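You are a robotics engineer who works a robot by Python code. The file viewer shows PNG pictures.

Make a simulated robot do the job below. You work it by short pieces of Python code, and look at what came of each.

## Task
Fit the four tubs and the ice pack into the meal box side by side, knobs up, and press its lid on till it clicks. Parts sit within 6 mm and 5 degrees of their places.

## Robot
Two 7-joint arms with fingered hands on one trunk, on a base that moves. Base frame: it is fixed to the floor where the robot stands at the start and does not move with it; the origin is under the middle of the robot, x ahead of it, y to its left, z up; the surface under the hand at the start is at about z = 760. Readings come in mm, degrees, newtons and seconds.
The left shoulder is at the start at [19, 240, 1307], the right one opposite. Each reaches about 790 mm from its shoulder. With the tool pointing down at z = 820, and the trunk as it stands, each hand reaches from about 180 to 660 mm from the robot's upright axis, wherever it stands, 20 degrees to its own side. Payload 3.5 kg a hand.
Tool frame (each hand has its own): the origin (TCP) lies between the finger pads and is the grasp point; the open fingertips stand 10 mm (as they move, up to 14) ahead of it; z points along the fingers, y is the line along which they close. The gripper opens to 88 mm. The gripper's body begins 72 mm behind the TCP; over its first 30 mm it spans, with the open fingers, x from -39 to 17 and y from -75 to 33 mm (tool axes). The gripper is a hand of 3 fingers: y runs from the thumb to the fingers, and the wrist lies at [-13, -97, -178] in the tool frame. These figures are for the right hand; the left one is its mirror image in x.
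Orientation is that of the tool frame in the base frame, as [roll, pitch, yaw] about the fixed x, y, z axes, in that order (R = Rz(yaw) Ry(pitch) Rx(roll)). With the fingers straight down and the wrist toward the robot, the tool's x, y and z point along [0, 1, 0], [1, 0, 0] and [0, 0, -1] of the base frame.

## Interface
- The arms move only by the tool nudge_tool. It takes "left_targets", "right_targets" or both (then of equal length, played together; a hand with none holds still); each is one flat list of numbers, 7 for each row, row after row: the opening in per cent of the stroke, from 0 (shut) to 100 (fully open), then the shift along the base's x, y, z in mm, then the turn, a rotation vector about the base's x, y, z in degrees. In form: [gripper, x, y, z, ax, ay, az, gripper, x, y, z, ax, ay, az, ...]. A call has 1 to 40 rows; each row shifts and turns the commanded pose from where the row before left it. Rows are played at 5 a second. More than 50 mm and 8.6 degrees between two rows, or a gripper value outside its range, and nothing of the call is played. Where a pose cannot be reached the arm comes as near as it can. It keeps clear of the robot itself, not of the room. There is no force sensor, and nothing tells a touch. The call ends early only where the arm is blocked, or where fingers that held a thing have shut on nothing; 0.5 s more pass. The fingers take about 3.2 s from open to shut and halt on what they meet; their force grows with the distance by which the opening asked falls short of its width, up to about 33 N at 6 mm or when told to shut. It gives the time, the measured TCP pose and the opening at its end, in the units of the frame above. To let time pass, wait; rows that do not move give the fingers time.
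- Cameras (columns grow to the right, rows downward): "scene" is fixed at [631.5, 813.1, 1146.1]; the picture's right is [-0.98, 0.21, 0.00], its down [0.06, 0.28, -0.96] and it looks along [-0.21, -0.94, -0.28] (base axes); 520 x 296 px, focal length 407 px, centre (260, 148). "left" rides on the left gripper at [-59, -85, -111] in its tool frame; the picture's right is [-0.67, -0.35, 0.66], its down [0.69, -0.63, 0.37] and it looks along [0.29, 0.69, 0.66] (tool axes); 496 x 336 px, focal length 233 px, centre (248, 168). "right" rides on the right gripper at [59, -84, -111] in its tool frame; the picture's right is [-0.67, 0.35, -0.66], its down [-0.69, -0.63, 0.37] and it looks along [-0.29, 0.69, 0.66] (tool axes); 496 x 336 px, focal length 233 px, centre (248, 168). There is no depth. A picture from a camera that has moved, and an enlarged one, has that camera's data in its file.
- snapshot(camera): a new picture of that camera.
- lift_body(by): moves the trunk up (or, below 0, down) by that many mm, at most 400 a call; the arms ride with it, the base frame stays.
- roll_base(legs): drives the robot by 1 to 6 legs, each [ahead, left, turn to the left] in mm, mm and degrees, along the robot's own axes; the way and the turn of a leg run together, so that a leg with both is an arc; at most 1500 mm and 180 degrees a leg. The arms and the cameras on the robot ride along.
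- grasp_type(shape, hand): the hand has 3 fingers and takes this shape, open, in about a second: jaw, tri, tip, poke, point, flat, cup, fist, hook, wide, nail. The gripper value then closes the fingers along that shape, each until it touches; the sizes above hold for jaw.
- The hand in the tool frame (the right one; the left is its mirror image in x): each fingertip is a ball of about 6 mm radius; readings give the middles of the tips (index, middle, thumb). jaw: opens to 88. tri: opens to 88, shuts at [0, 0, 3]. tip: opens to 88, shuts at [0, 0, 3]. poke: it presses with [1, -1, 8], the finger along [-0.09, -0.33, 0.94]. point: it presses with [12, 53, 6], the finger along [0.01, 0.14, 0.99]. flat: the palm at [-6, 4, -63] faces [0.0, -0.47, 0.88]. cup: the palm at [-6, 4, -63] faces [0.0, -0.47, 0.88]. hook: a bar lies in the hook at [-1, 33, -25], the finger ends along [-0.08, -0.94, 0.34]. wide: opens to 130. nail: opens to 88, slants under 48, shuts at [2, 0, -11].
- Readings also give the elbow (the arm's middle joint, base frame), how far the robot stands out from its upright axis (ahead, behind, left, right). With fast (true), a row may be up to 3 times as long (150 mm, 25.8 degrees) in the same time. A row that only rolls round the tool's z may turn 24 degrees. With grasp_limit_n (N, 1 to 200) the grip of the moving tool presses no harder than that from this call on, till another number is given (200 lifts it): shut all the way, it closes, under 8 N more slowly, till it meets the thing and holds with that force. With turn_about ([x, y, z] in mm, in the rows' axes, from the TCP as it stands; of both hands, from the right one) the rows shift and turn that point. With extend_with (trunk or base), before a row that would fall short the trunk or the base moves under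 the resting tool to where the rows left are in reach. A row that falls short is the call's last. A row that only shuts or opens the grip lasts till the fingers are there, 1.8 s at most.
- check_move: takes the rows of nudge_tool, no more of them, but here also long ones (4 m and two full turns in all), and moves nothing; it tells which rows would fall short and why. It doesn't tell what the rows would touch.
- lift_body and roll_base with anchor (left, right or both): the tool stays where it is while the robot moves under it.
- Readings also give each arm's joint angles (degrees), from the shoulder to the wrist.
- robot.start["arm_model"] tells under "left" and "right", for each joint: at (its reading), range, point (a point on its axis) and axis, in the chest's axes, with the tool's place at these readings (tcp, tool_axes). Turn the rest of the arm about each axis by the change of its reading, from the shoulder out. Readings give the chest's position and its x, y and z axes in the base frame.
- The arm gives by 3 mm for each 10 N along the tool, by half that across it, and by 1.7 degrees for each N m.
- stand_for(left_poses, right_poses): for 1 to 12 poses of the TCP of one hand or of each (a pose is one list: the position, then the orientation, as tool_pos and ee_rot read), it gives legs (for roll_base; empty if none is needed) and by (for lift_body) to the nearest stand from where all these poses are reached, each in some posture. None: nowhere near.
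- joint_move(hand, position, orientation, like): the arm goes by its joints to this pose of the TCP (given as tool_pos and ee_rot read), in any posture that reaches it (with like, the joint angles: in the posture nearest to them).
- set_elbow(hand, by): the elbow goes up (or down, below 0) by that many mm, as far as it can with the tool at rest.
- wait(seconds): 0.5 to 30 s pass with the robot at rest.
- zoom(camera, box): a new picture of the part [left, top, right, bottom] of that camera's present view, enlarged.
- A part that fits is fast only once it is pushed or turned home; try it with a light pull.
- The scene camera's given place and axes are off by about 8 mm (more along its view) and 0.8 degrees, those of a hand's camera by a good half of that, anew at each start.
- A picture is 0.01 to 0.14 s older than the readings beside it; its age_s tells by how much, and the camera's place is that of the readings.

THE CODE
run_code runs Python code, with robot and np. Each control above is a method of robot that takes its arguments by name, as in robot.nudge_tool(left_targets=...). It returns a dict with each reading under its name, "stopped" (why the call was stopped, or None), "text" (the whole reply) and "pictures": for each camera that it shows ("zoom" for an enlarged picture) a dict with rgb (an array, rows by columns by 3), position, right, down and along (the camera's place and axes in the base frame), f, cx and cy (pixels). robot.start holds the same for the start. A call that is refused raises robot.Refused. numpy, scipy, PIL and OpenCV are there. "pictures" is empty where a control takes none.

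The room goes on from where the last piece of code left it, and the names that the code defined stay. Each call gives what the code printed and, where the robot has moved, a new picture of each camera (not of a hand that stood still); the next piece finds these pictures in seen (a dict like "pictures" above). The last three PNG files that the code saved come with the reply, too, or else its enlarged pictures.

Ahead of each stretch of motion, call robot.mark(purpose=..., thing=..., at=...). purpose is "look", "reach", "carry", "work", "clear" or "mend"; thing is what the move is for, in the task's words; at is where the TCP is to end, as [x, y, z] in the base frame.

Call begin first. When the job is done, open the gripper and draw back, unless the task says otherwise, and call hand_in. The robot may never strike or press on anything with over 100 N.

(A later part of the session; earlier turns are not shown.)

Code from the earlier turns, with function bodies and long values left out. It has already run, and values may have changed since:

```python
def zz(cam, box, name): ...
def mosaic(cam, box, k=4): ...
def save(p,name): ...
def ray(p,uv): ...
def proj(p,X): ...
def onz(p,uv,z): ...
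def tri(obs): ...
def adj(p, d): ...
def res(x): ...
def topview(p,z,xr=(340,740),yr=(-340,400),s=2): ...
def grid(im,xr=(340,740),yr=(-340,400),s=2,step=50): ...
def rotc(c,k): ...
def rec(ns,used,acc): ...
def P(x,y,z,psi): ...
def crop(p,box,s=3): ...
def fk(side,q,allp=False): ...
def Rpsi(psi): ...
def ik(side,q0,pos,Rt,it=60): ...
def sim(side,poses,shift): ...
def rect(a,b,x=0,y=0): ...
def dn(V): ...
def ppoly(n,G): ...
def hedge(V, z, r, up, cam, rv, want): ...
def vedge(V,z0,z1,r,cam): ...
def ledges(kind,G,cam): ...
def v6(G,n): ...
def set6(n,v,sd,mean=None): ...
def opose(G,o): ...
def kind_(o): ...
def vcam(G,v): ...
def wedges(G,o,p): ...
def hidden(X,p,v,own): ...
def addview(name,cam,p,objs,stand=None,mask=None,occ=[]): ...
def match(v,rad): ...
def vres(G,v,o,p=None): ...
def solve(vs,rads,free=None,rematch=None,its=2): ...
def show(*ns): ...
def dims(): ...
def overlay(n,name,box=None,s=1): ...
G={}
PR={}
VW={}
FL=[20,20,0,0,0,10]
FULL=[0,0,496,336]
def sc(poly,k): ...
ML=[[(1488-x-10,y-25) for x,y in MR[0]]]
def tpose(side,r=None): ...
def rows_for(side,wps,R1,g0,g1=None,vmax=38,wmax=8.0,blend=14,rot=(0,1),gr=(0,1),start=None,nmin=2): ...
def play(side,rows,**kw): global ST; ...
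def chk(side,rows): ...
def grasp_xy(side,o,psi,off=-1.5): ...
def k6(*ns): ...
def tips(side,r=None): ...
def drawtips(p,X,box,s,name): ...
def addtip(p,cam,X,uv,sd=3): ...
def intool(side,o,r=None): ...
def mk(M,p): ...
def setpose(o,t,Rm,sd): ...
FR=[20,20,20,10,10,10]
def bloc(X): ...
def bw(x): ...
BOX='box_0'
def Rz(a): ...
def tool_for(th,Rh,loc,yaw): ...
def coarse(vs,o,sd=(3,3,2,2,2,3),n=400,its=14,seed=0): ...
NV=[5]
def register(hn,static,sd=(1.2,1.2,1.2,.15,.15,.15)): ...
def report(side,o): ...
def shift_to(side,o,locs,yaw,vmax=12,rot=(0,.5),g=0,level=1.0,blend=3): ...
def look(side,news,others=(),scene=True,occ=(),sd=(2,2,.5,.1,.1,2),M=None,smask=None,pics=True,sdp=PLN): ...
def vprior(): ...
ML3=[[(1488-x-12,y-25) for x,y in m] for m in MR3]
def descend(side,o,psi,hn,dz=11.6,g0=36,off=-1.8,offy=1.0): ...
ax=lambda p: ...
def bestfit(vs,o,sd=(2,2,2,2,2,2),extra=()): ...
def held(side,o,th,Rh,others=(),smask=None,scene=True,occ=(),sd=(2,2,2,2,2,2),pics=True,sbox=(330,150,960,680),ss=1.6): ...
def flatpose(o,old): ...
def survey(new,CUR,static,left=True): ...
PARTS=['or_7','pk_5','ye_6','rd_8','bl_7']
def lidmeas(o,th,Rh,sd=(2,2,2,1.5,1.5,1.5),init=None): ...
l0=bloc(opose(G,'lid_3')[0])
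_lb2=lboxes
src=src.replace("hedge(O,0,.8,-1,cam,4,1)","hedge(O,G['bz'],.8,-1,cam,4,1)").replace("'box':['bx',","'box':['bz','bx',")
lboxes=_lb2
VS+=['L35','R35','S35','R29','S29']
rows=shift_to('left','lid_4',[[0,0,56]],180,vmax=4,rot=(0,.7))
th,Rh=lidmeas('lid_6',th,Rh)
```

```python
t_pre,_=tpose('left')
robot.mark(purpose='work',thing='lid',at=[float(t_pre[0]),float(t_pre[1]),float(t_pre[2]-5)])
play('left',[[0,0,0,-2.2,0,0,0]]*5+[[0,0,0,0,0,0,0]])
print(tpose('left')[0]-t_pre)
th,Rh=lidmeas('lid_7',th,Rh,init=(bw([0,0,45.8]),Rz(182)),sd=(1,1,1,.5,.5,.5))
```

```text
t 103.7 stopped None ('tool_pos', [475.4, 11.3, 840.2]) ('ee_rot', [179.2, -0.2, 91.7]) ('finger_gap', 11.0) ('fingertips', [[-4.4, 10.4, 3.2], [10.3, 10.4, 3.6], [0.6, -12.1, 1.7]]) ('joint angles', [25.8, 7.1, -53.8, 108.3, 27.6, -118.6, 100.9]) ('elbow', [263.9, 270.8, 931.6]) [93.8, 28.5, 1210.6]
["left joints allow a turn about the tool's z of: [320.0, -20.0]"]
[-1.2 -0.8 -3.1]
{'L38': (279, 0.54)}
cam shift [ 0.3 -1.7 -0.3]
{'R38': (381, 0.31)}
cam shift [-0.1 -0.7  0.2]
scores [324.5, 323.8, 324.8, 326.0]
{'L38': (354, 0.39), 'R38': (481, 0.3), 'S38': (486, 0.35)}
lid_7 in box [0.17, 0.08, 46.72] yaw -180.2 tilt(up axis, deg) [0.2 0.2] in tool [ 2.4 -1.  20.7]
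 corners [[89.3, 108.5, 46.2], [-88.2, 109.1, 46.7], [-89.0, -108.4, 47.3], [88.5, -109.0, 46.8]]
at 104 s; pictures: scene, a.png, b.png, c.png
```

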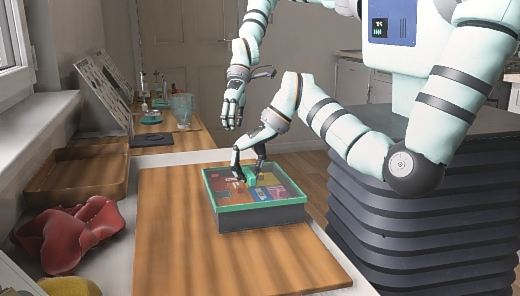

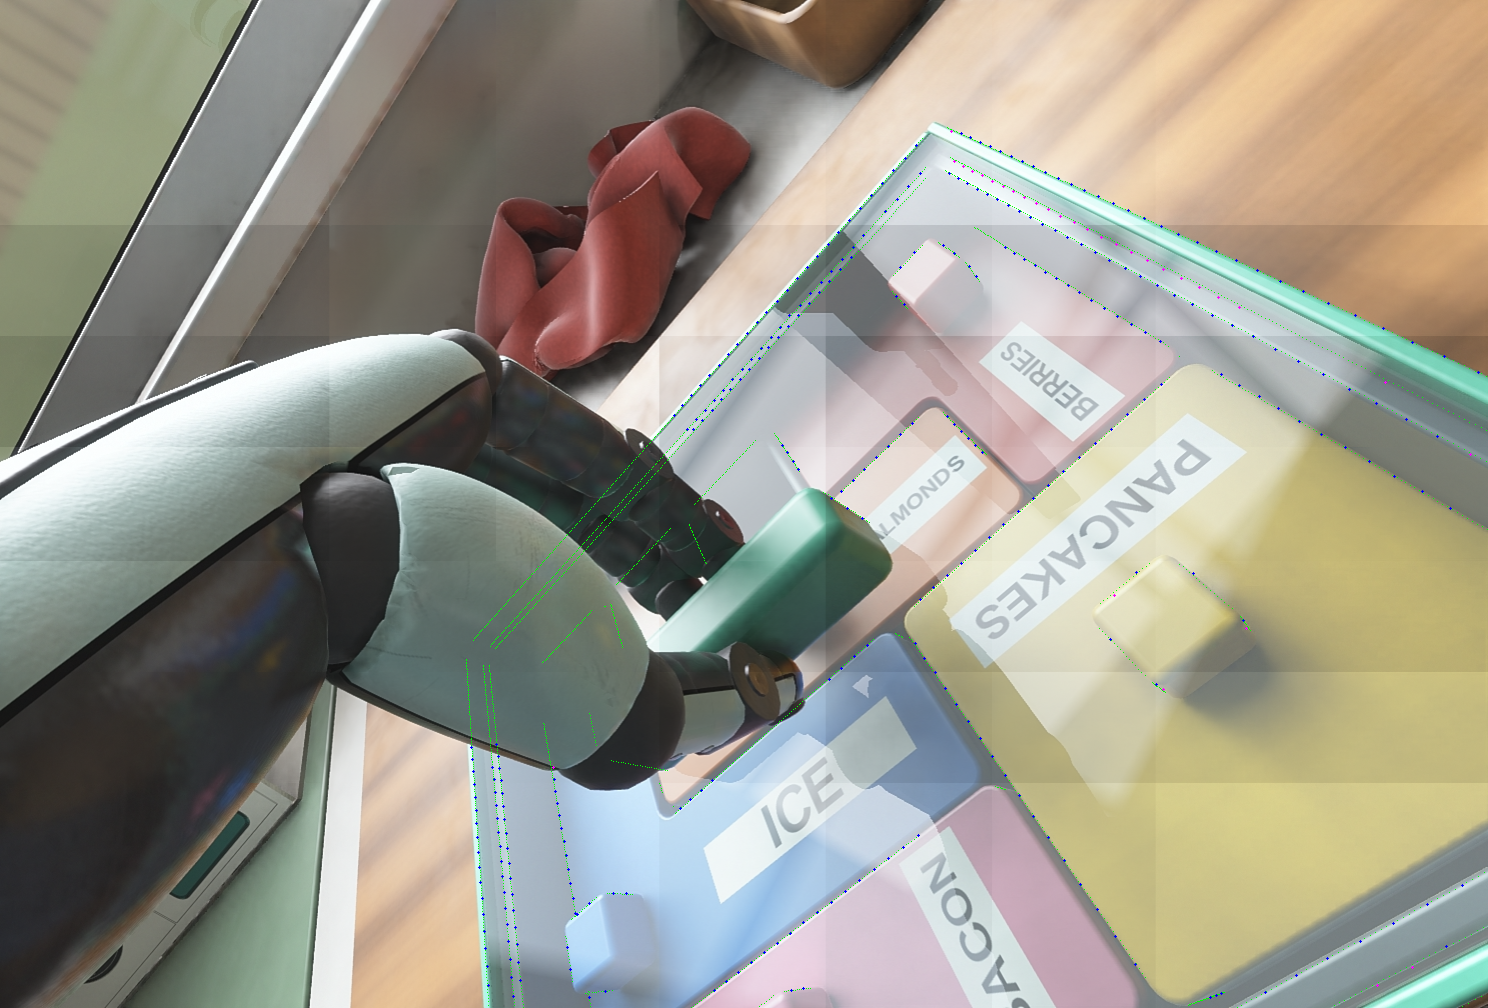

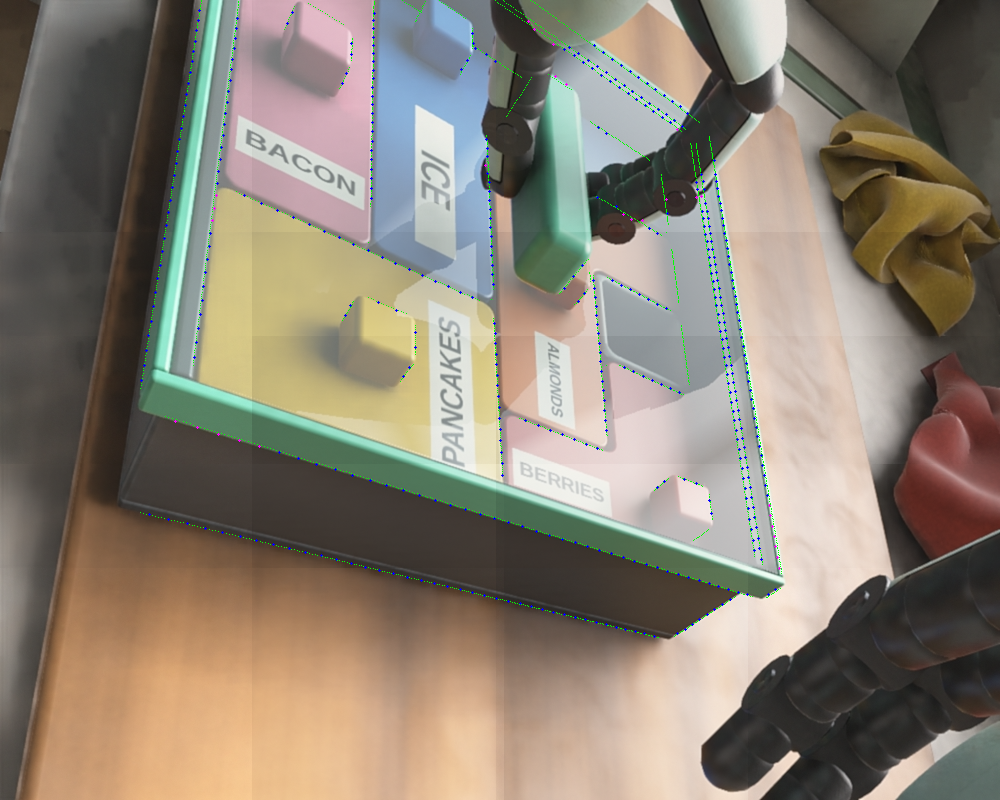

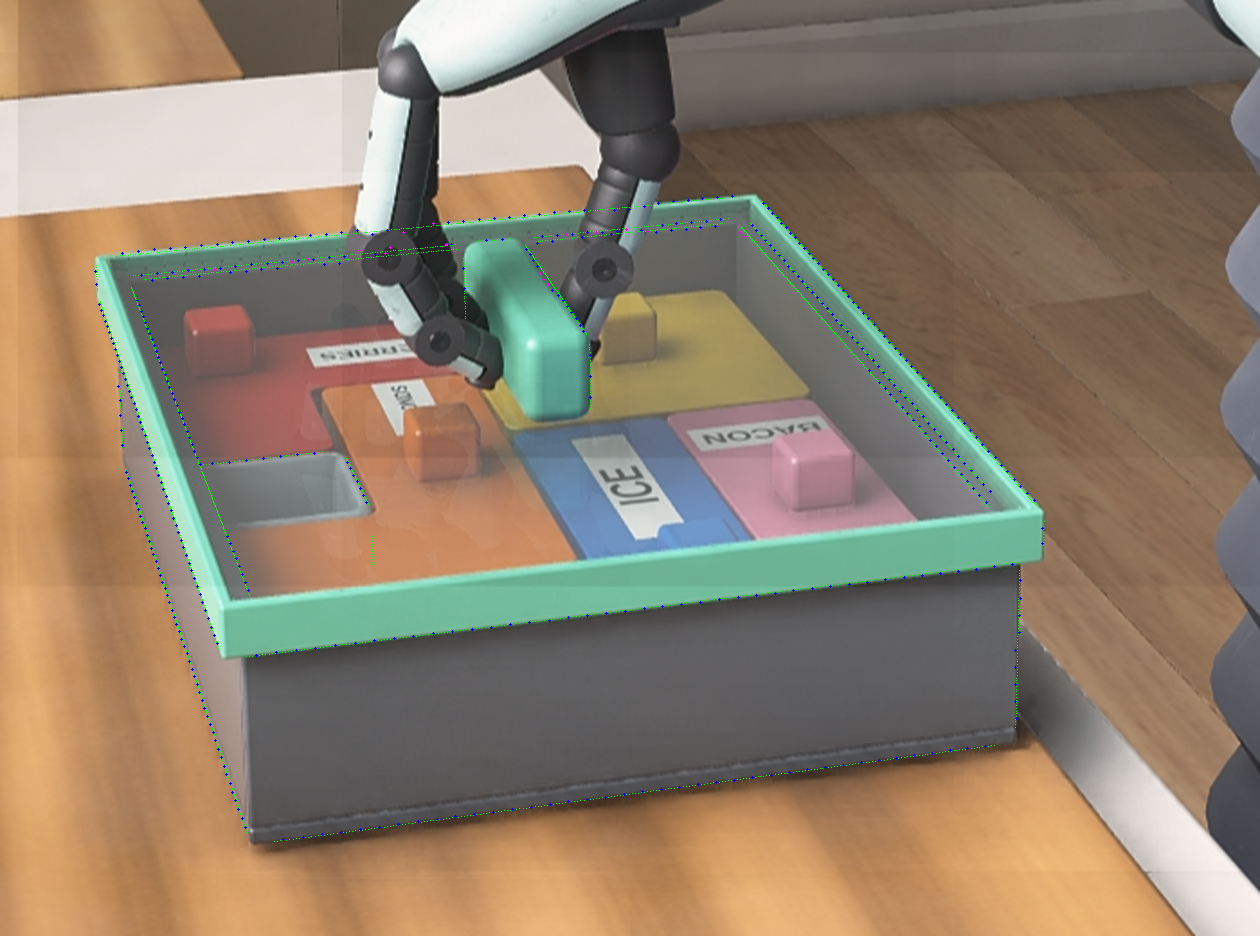

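```python
play('left',[[0,0,0,-2.2,0,0,0]]*2+[[0,0,0,0,0,0,0]])
print(tpose('left')[0]-t_pre)
def quick(o,init):
    i=NV[0];NV[0]+=1;vs=['R%d'%i,'S%d'%i];b='box_%d'%i
    setpose(o,*opose(G,init),FR);setpose(b,*opose(G,BOX),FR)
    addview(vs[1],'scene',mosaic('scene',[125,100,365,296],5),[o,b])
    for x in (o,b):
        PR[x+'.1']=(G[x+'.1'],.2);bestfit(vs[1:],x,(1,.2,2,.5,.5,.5))
        print(x,np.round(bloc(opose(G,x)[0]),2).tolist(),np.round(v6(G,x)[3:],2).tolist())
    return vs[1]
a=quick('lid_8','lid_7')
```

```text
t 104.4 stopped None ('tool_pos', [476.0, 11.2, 840.5]) ('ee_rot', [179.2, -0.1, 91.6]) ('finger_gap', 11.4) ('fingertips', [[-4.4, 10.4, 3.2], [10.3, 10.4, 3.6], [0.6, -12.1, 1.7]]) ('joint angles', [26.5, 7.8, -54.4, 108.2, 28.2, -118.3, 101.7]) ('elbow', [266.7, 274.6, 931.4]) [93.0, 27.4, 1209.8]
["left joints allow a turn about the tool's z of: [320.0, -20.0]"]
[-0.6 -0.9 -2.8]
scores [180.3, 180.2, 178.4, 179.5]
{'S39': (507, 0.3)}
lid_8 [0.16, 0.08, 46.11] [0.3, -0.09, -178.17]
scores [247.2, 184.6, 179.3, 179.0]
{'S39': (511, 0.31)}
box_39 [0.11, 0.01, -0.09] [0.11, -0.06, 2.03]
at 104 s; pictures: scene, 1496_zoom.png, 1497_zoom.png, 1498_zoom.png
```

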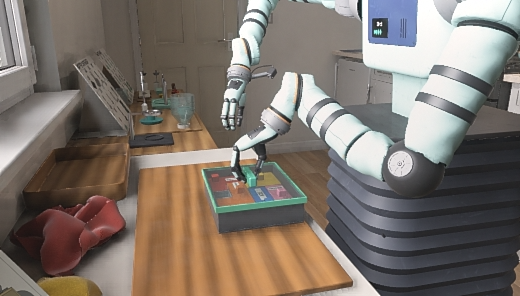

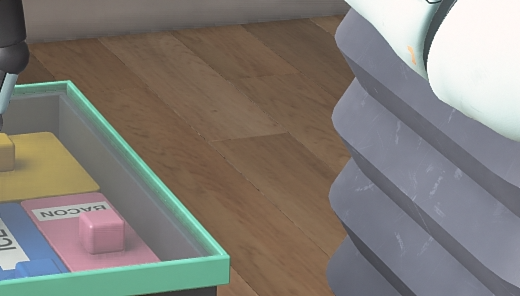

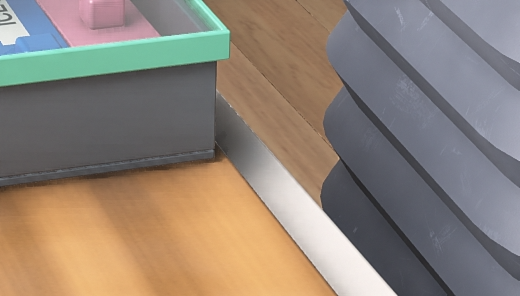

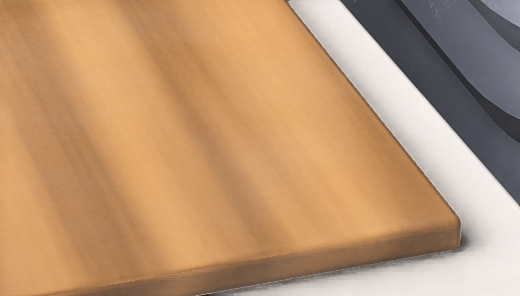

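```python
play('left',[[0,0,0,3,0,0,0],[0,0,0,5,0,0,0],[0,0,0,4.5,0,0,0],[0,0,0,2,0,0,0],[0,0,0,1.2,0,0,0],[0,0,0,.9,0,0,0]])
print(tpose('left')[0]-t_pre)
b=quick('lid_9','lid_7')
th,Rh=lidmeas('lid_10',th,Rh,init=opose(G,'lid_9'),sd=(1,1,1,.5,.5,.5))
for n in ['L37','L38','L%d'%(NV[0]-1)]: print(n,vcam(G,VW[n])['position'])
save(np.hstack([crop(VW[n]['p'],(440,300,720,680),2) for n in ('S37',a,b)]),'a.png')
```

```text
t 105.7 stopped None ('tool_pos', [475.1, 12.2, 841.8]) ('ee_rot', [179.3, -0.4, 92.0]) ('finger_gap', 10.6) ('fingertips', [[-4.4, 10.4, 3.2], [10.3, 10.4, 3.6], [-0.4, -11.8, 2.0]]) ('joint angles', [25.8, 6.9, -53.9, 108.9, 27.9, -120.3, 101.7]) ('elbow', [263.0, 272.0, 932.9]) [97.2, 28.0, 1209.8]
["left joints allow a turn about the tool's z of: [320.0, -20.0]"]
[-1.5  0.1 -1.5]
scores [176.8, 177.3, 177.2, 172.7]
{'S40': (454, 0.51)}
lid_9 [0.51, 0.15, 45.96] [0.34, -0.11, -177.9]
scores [243.7, 229.4, 180.2, 190.5]
{'S40': (506, 0.32)}
box_40 [0.46, 0.0, -0.25] [0.06, -0.02, 2.3]
{'L41': (287, 0.52)}
cam shift [-0.4 -1.5  1. ]
{'R41': (349, 0.26)}
cam shift [-0.1 -0.2  0.4]
scores [288.1, 286.9, 287.1, 287.2]
{'L41': (367, 0.46), 'R41': (520, 0.33), 'S41': (482, 0.77)}
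lid_10 in box [0.08, -0.17, 45.56] yaw -179.98 tilt(up axis, deg) [0.2 0.1] in tool [ 1.1 -0.8 23.4]
 corners [[88.8, 108.6, 45.0], [-88.7, 108.5, 45.7], [-88.6, -108.9, 46.1], [88.9, -108.9, 45.4]]
L37 [394.3 -49.4 944.5]
L38 [394.3 -49.2 942.3]
L41 [394.4 -50.1 943.1]
at 106 s; pictures: scene, b.png, c.png, a.png
```

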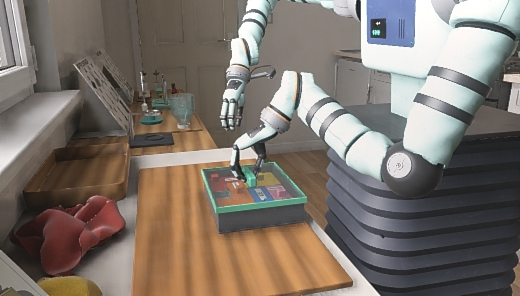

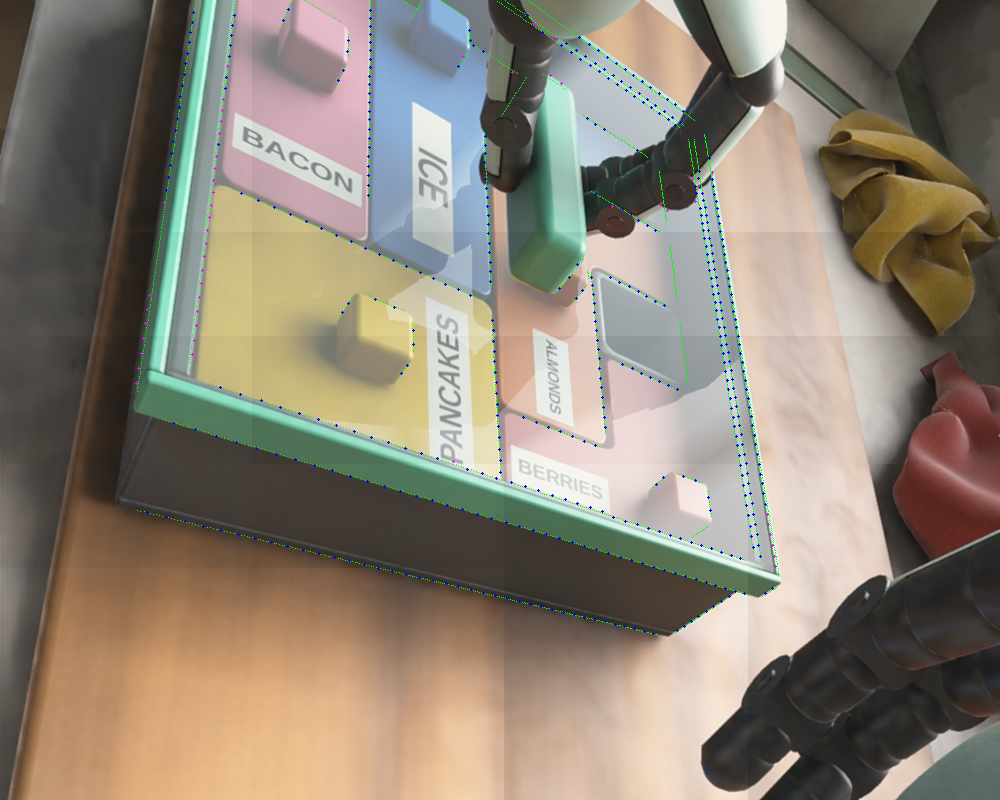

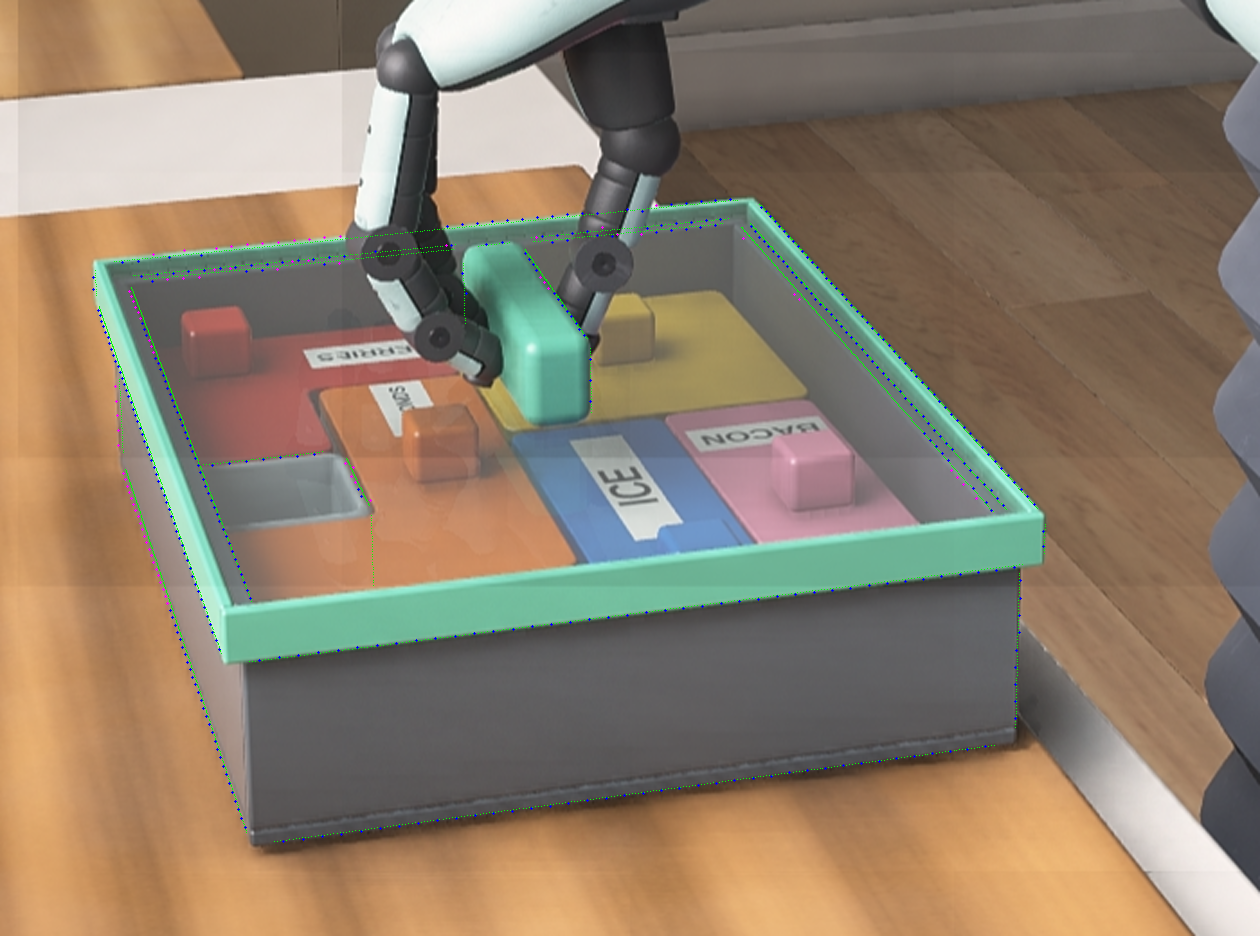

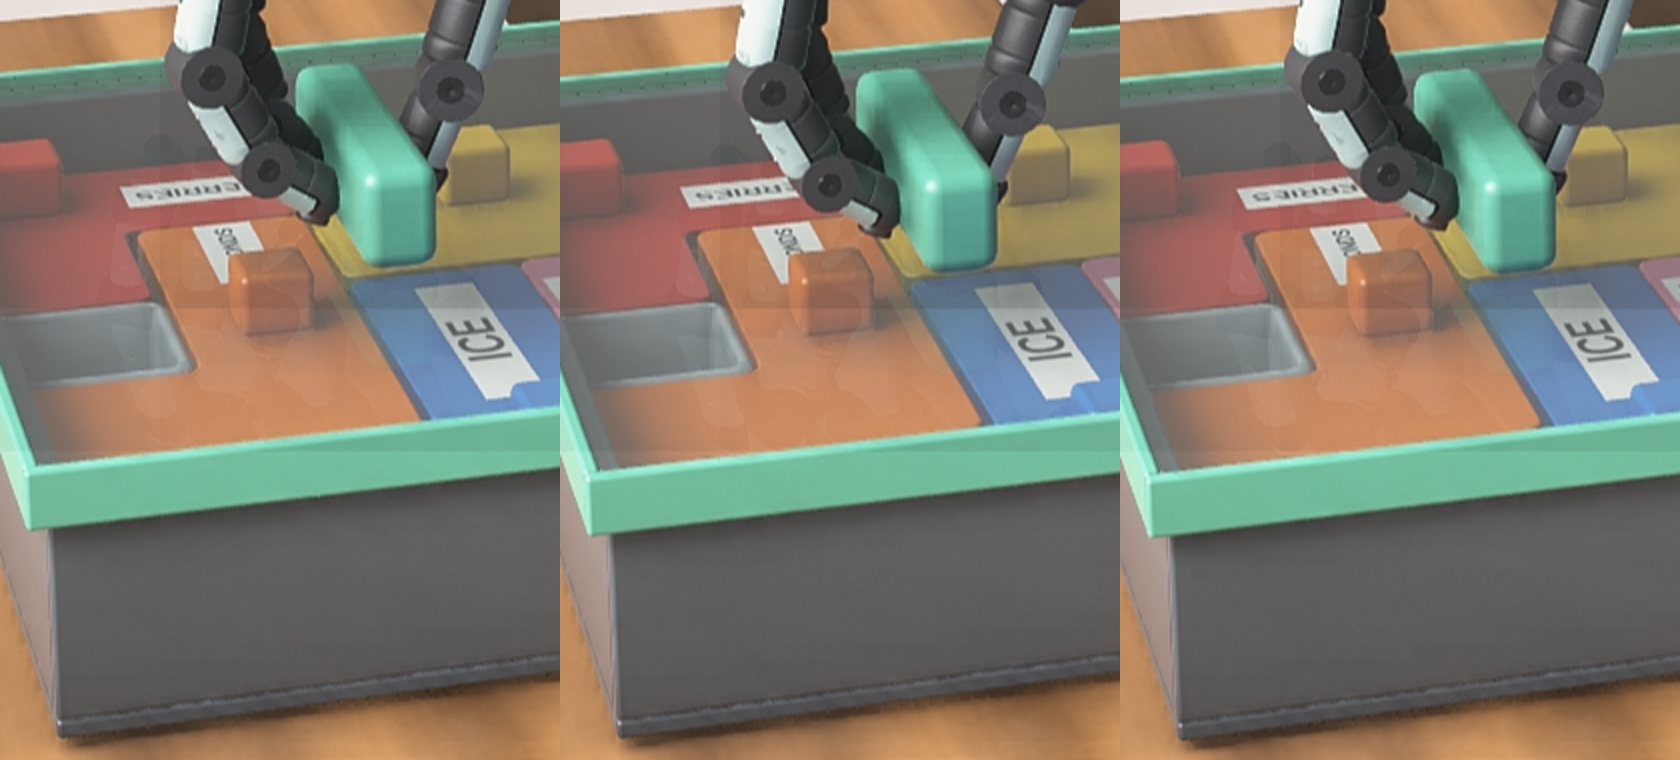

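```python
robot.mark(purpose='clear',thing='lid',at=[460,130,960])
play('left',[[0,0,0,-2.2,0,0,0],[40,0,0,0,0,0,0]])
t0,_=tpose('left')
rows=rows_for('left',[t0+[0,0,45],[460,130,960]],None,40,55,vmax=32,gr=(.2,.8),blend=10)
if 'every row' in chk('left',rows): play('left',rows)
i=NV[0];NV[0]+=1;vs=['L%d'%i,'R%d'%i,'S%d'%i]
setpose('lid_f',*opose(G,'lid_10'),FR);setpose('box_f',*opose(G,'box_0'),FL);FP=[]
for o in PARTS:
    n=kind_(o)+'_f';flatpose(n,o);PR[n+'.2']=(6,2);FP.append(n)
OB=['lid_f','box_f']+FP
addview(vs[0],'left',mosaic('left',FULL,3),OB,mask=ML3+ML);addview(vs[1],'right',mosaic('right',[60,0,310,200],4),OB);addview(vs[2],'scene',mosaic('scene',[125,100,365,296],5),OB)
for n in vs[:2]: register(n,['box_f','lid_f'])
solve(vs,[6,4,3],free=OB+['v'+vs[0],'v'+vs[1]]);BOX='box_f';show('box_f')
for o in ['lid_f']+FP: print(o,np.round(bloc(opose(G,o)[0]),1),np.round(v6(G,o)[3:]-[0,0,G['box_f.5']],1))
save(VW[vs[0]]['p'],'a.png');save(VW[vs[1]]['p'],'b.png');save(crop(VW[vs[2]]['p'],(330,200,1030,720),1.8),'c.png')
```

```text
t 107.4 stopped None ('tool_pos', [475.7, 14.0, 841.5]) ('ee_rot', [179.1, -0.5, 92.1]) ('finger_gap', 35.1) ('fingertips', [[-5.0, 21.8, 3.7], [9.2, 23.7, 3.8], [0.0, -24.5, 2.2]]) ('joint angles', [25.6, 6.9, -53.9, 109.1, 27.8, -120.4, 101.7]) ('elbow', [264.3, 273.4, 934.1]) [96.9, 28.0, 1210.0]
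["left joints allow a turn about the tool's z of: [320.0, -20.0]"]
every row is in reach
left fingertips at the last pose, as now bent (base frame): [[483.0, 124.0, 958.0], [484.0, 138.0, 957.0], [436.0, 127.0, 959.0]]
t 109.4 stopped None ('tool_pos', [459.4, 127.0, 961.2]) ('ee_rot', [179.1, -0.4, 92.0]) ('finger_gap', 46.6) ('fingertips', [[-4.9, 30.4, 2.9], [9.0, 28.5, 4.4], [0.4, -29.5, 3.2]]) ('joint angles', [16.1, 1.2, -29.2, 138.0, 47.2, -153.0, 89.7]) ('elbow', [217.3, 255.8, 916.4]) [97.0, 28.3, 1209.5]
["left joints allow a turn about the tool's z of: [340.0, -10.0]"]
{'L42': (331, 0.75)}
cam shift [-0.8 -0.8 -0.8]
{'R42': (403, 0.32)}
cam shift [ 0.6 -0.1  0.5]
{'L42': (447, 0.42), 'R42': (537, 0.39), 'S42': (700, 0.41)}
box_f [475.15, 14.37, 0.0, 0.0, 0.0, 2.35] +- [0.11, 0.29, 0.0, 0.0, 0.0, 0.08]
lid_f [-0.2 -0.1 46.1] [   0.3   -0.2 -180.3]
or_f [20.6 -0.6  5.9] [ 0.   0.  89.9]
pk_f [-58.5  39.1   6.1] [ 0.   0.  90.6]
ye_f [-38.6 -60.6   5.9] [0.  0.  0.8]
rd_f [ 61.2 -80.    6. ] [ 0.   0.  89.8]
bl_f [-19.8  80.8   6.2] [0.  0.  0.6]
at 109 s; pictures: scene, left, a.png, b.png, c.png
```

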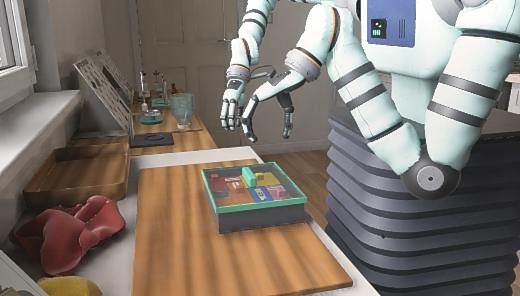

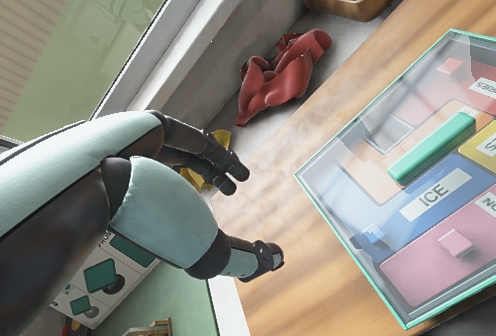

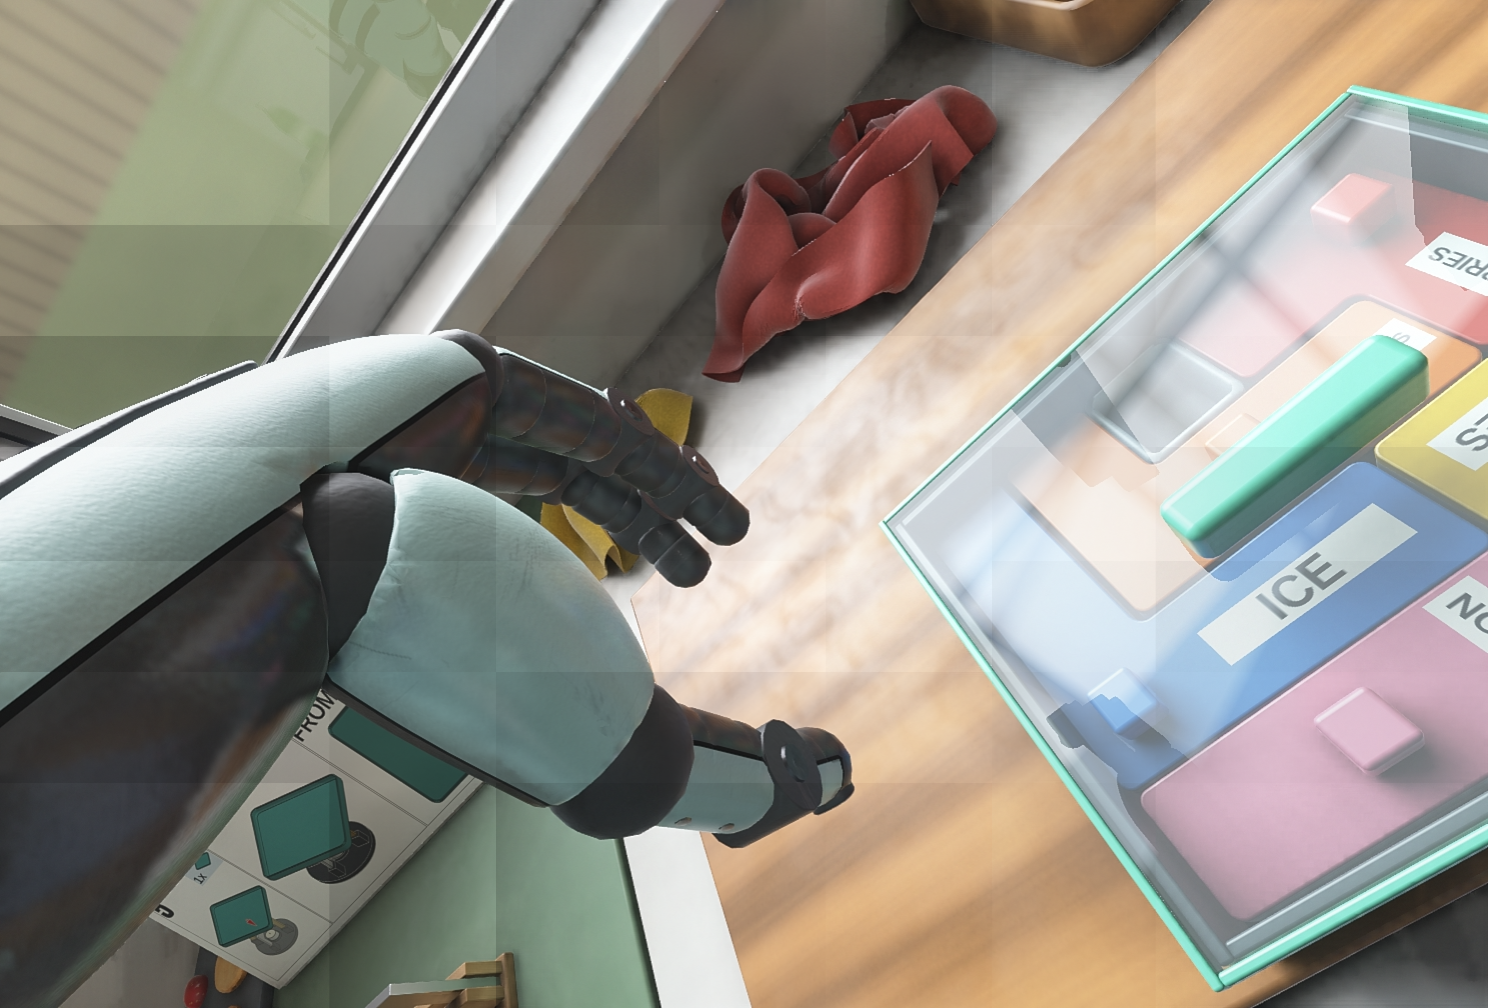

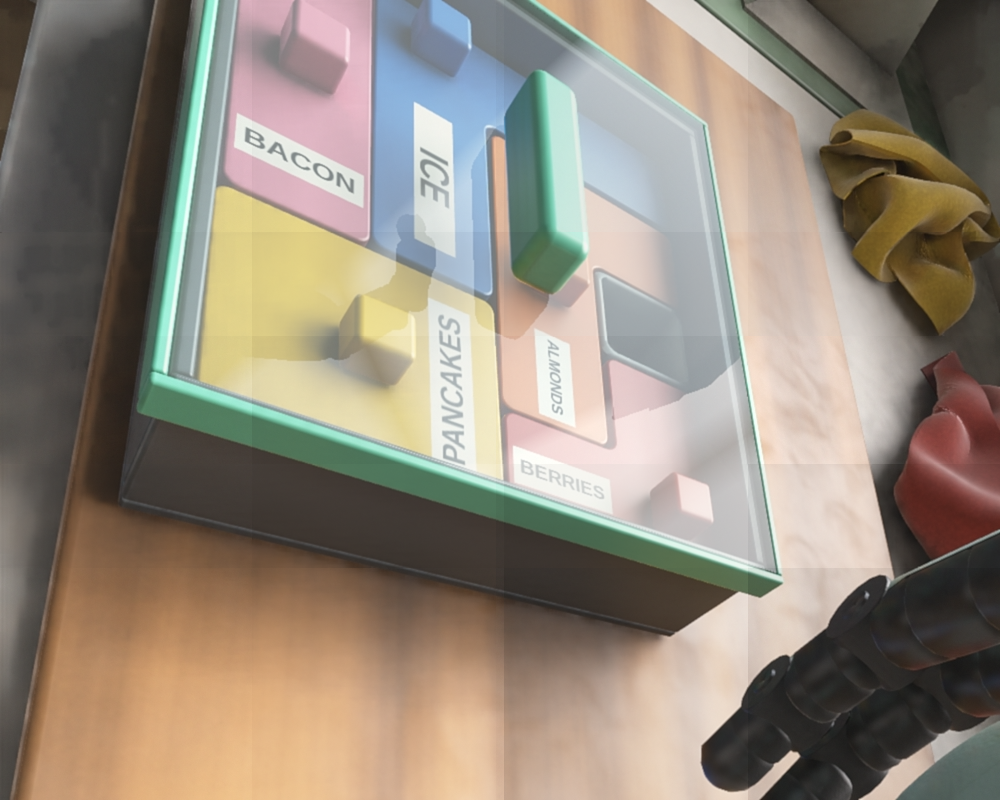

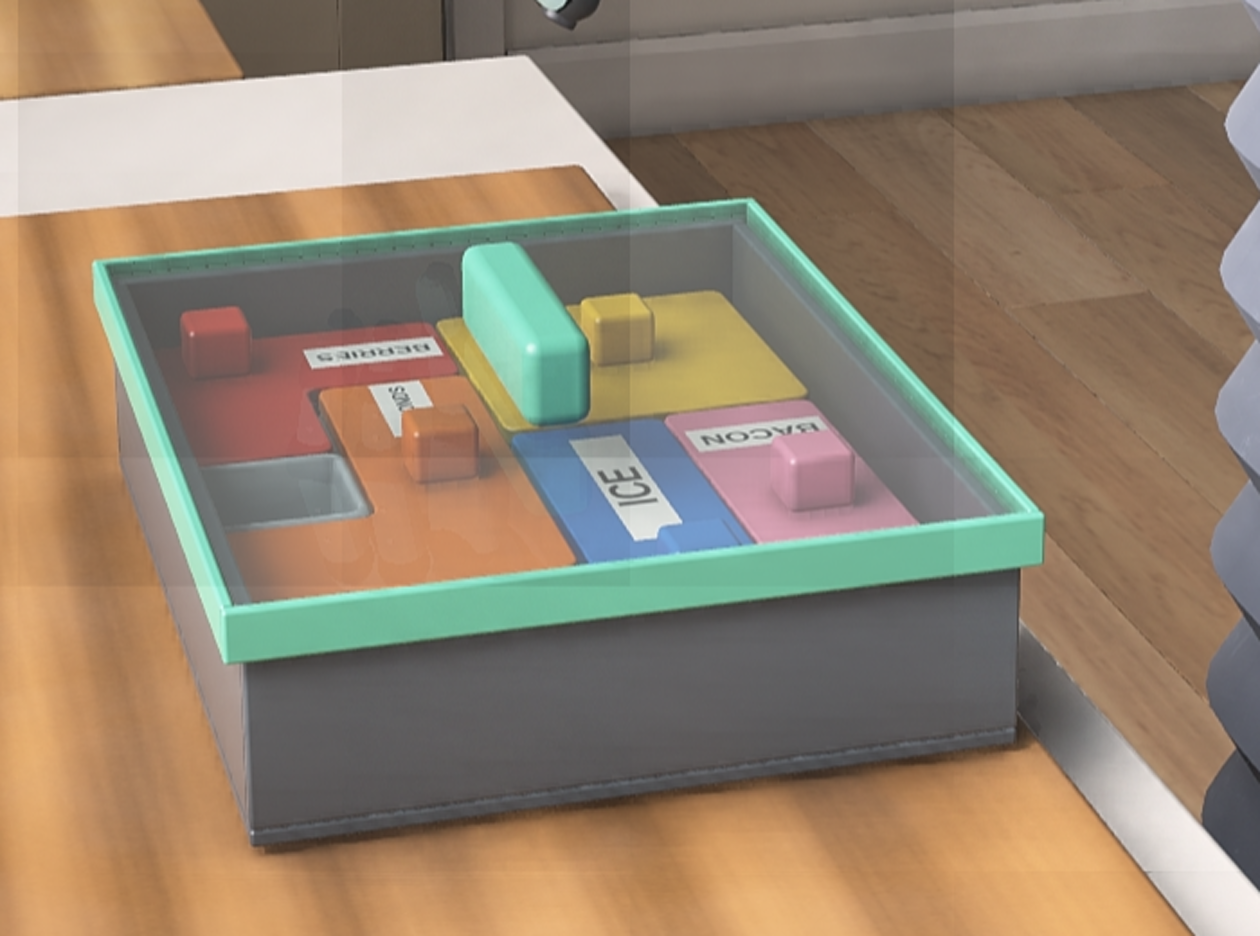

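Request:
hand_in()

```text
Handed in.
```

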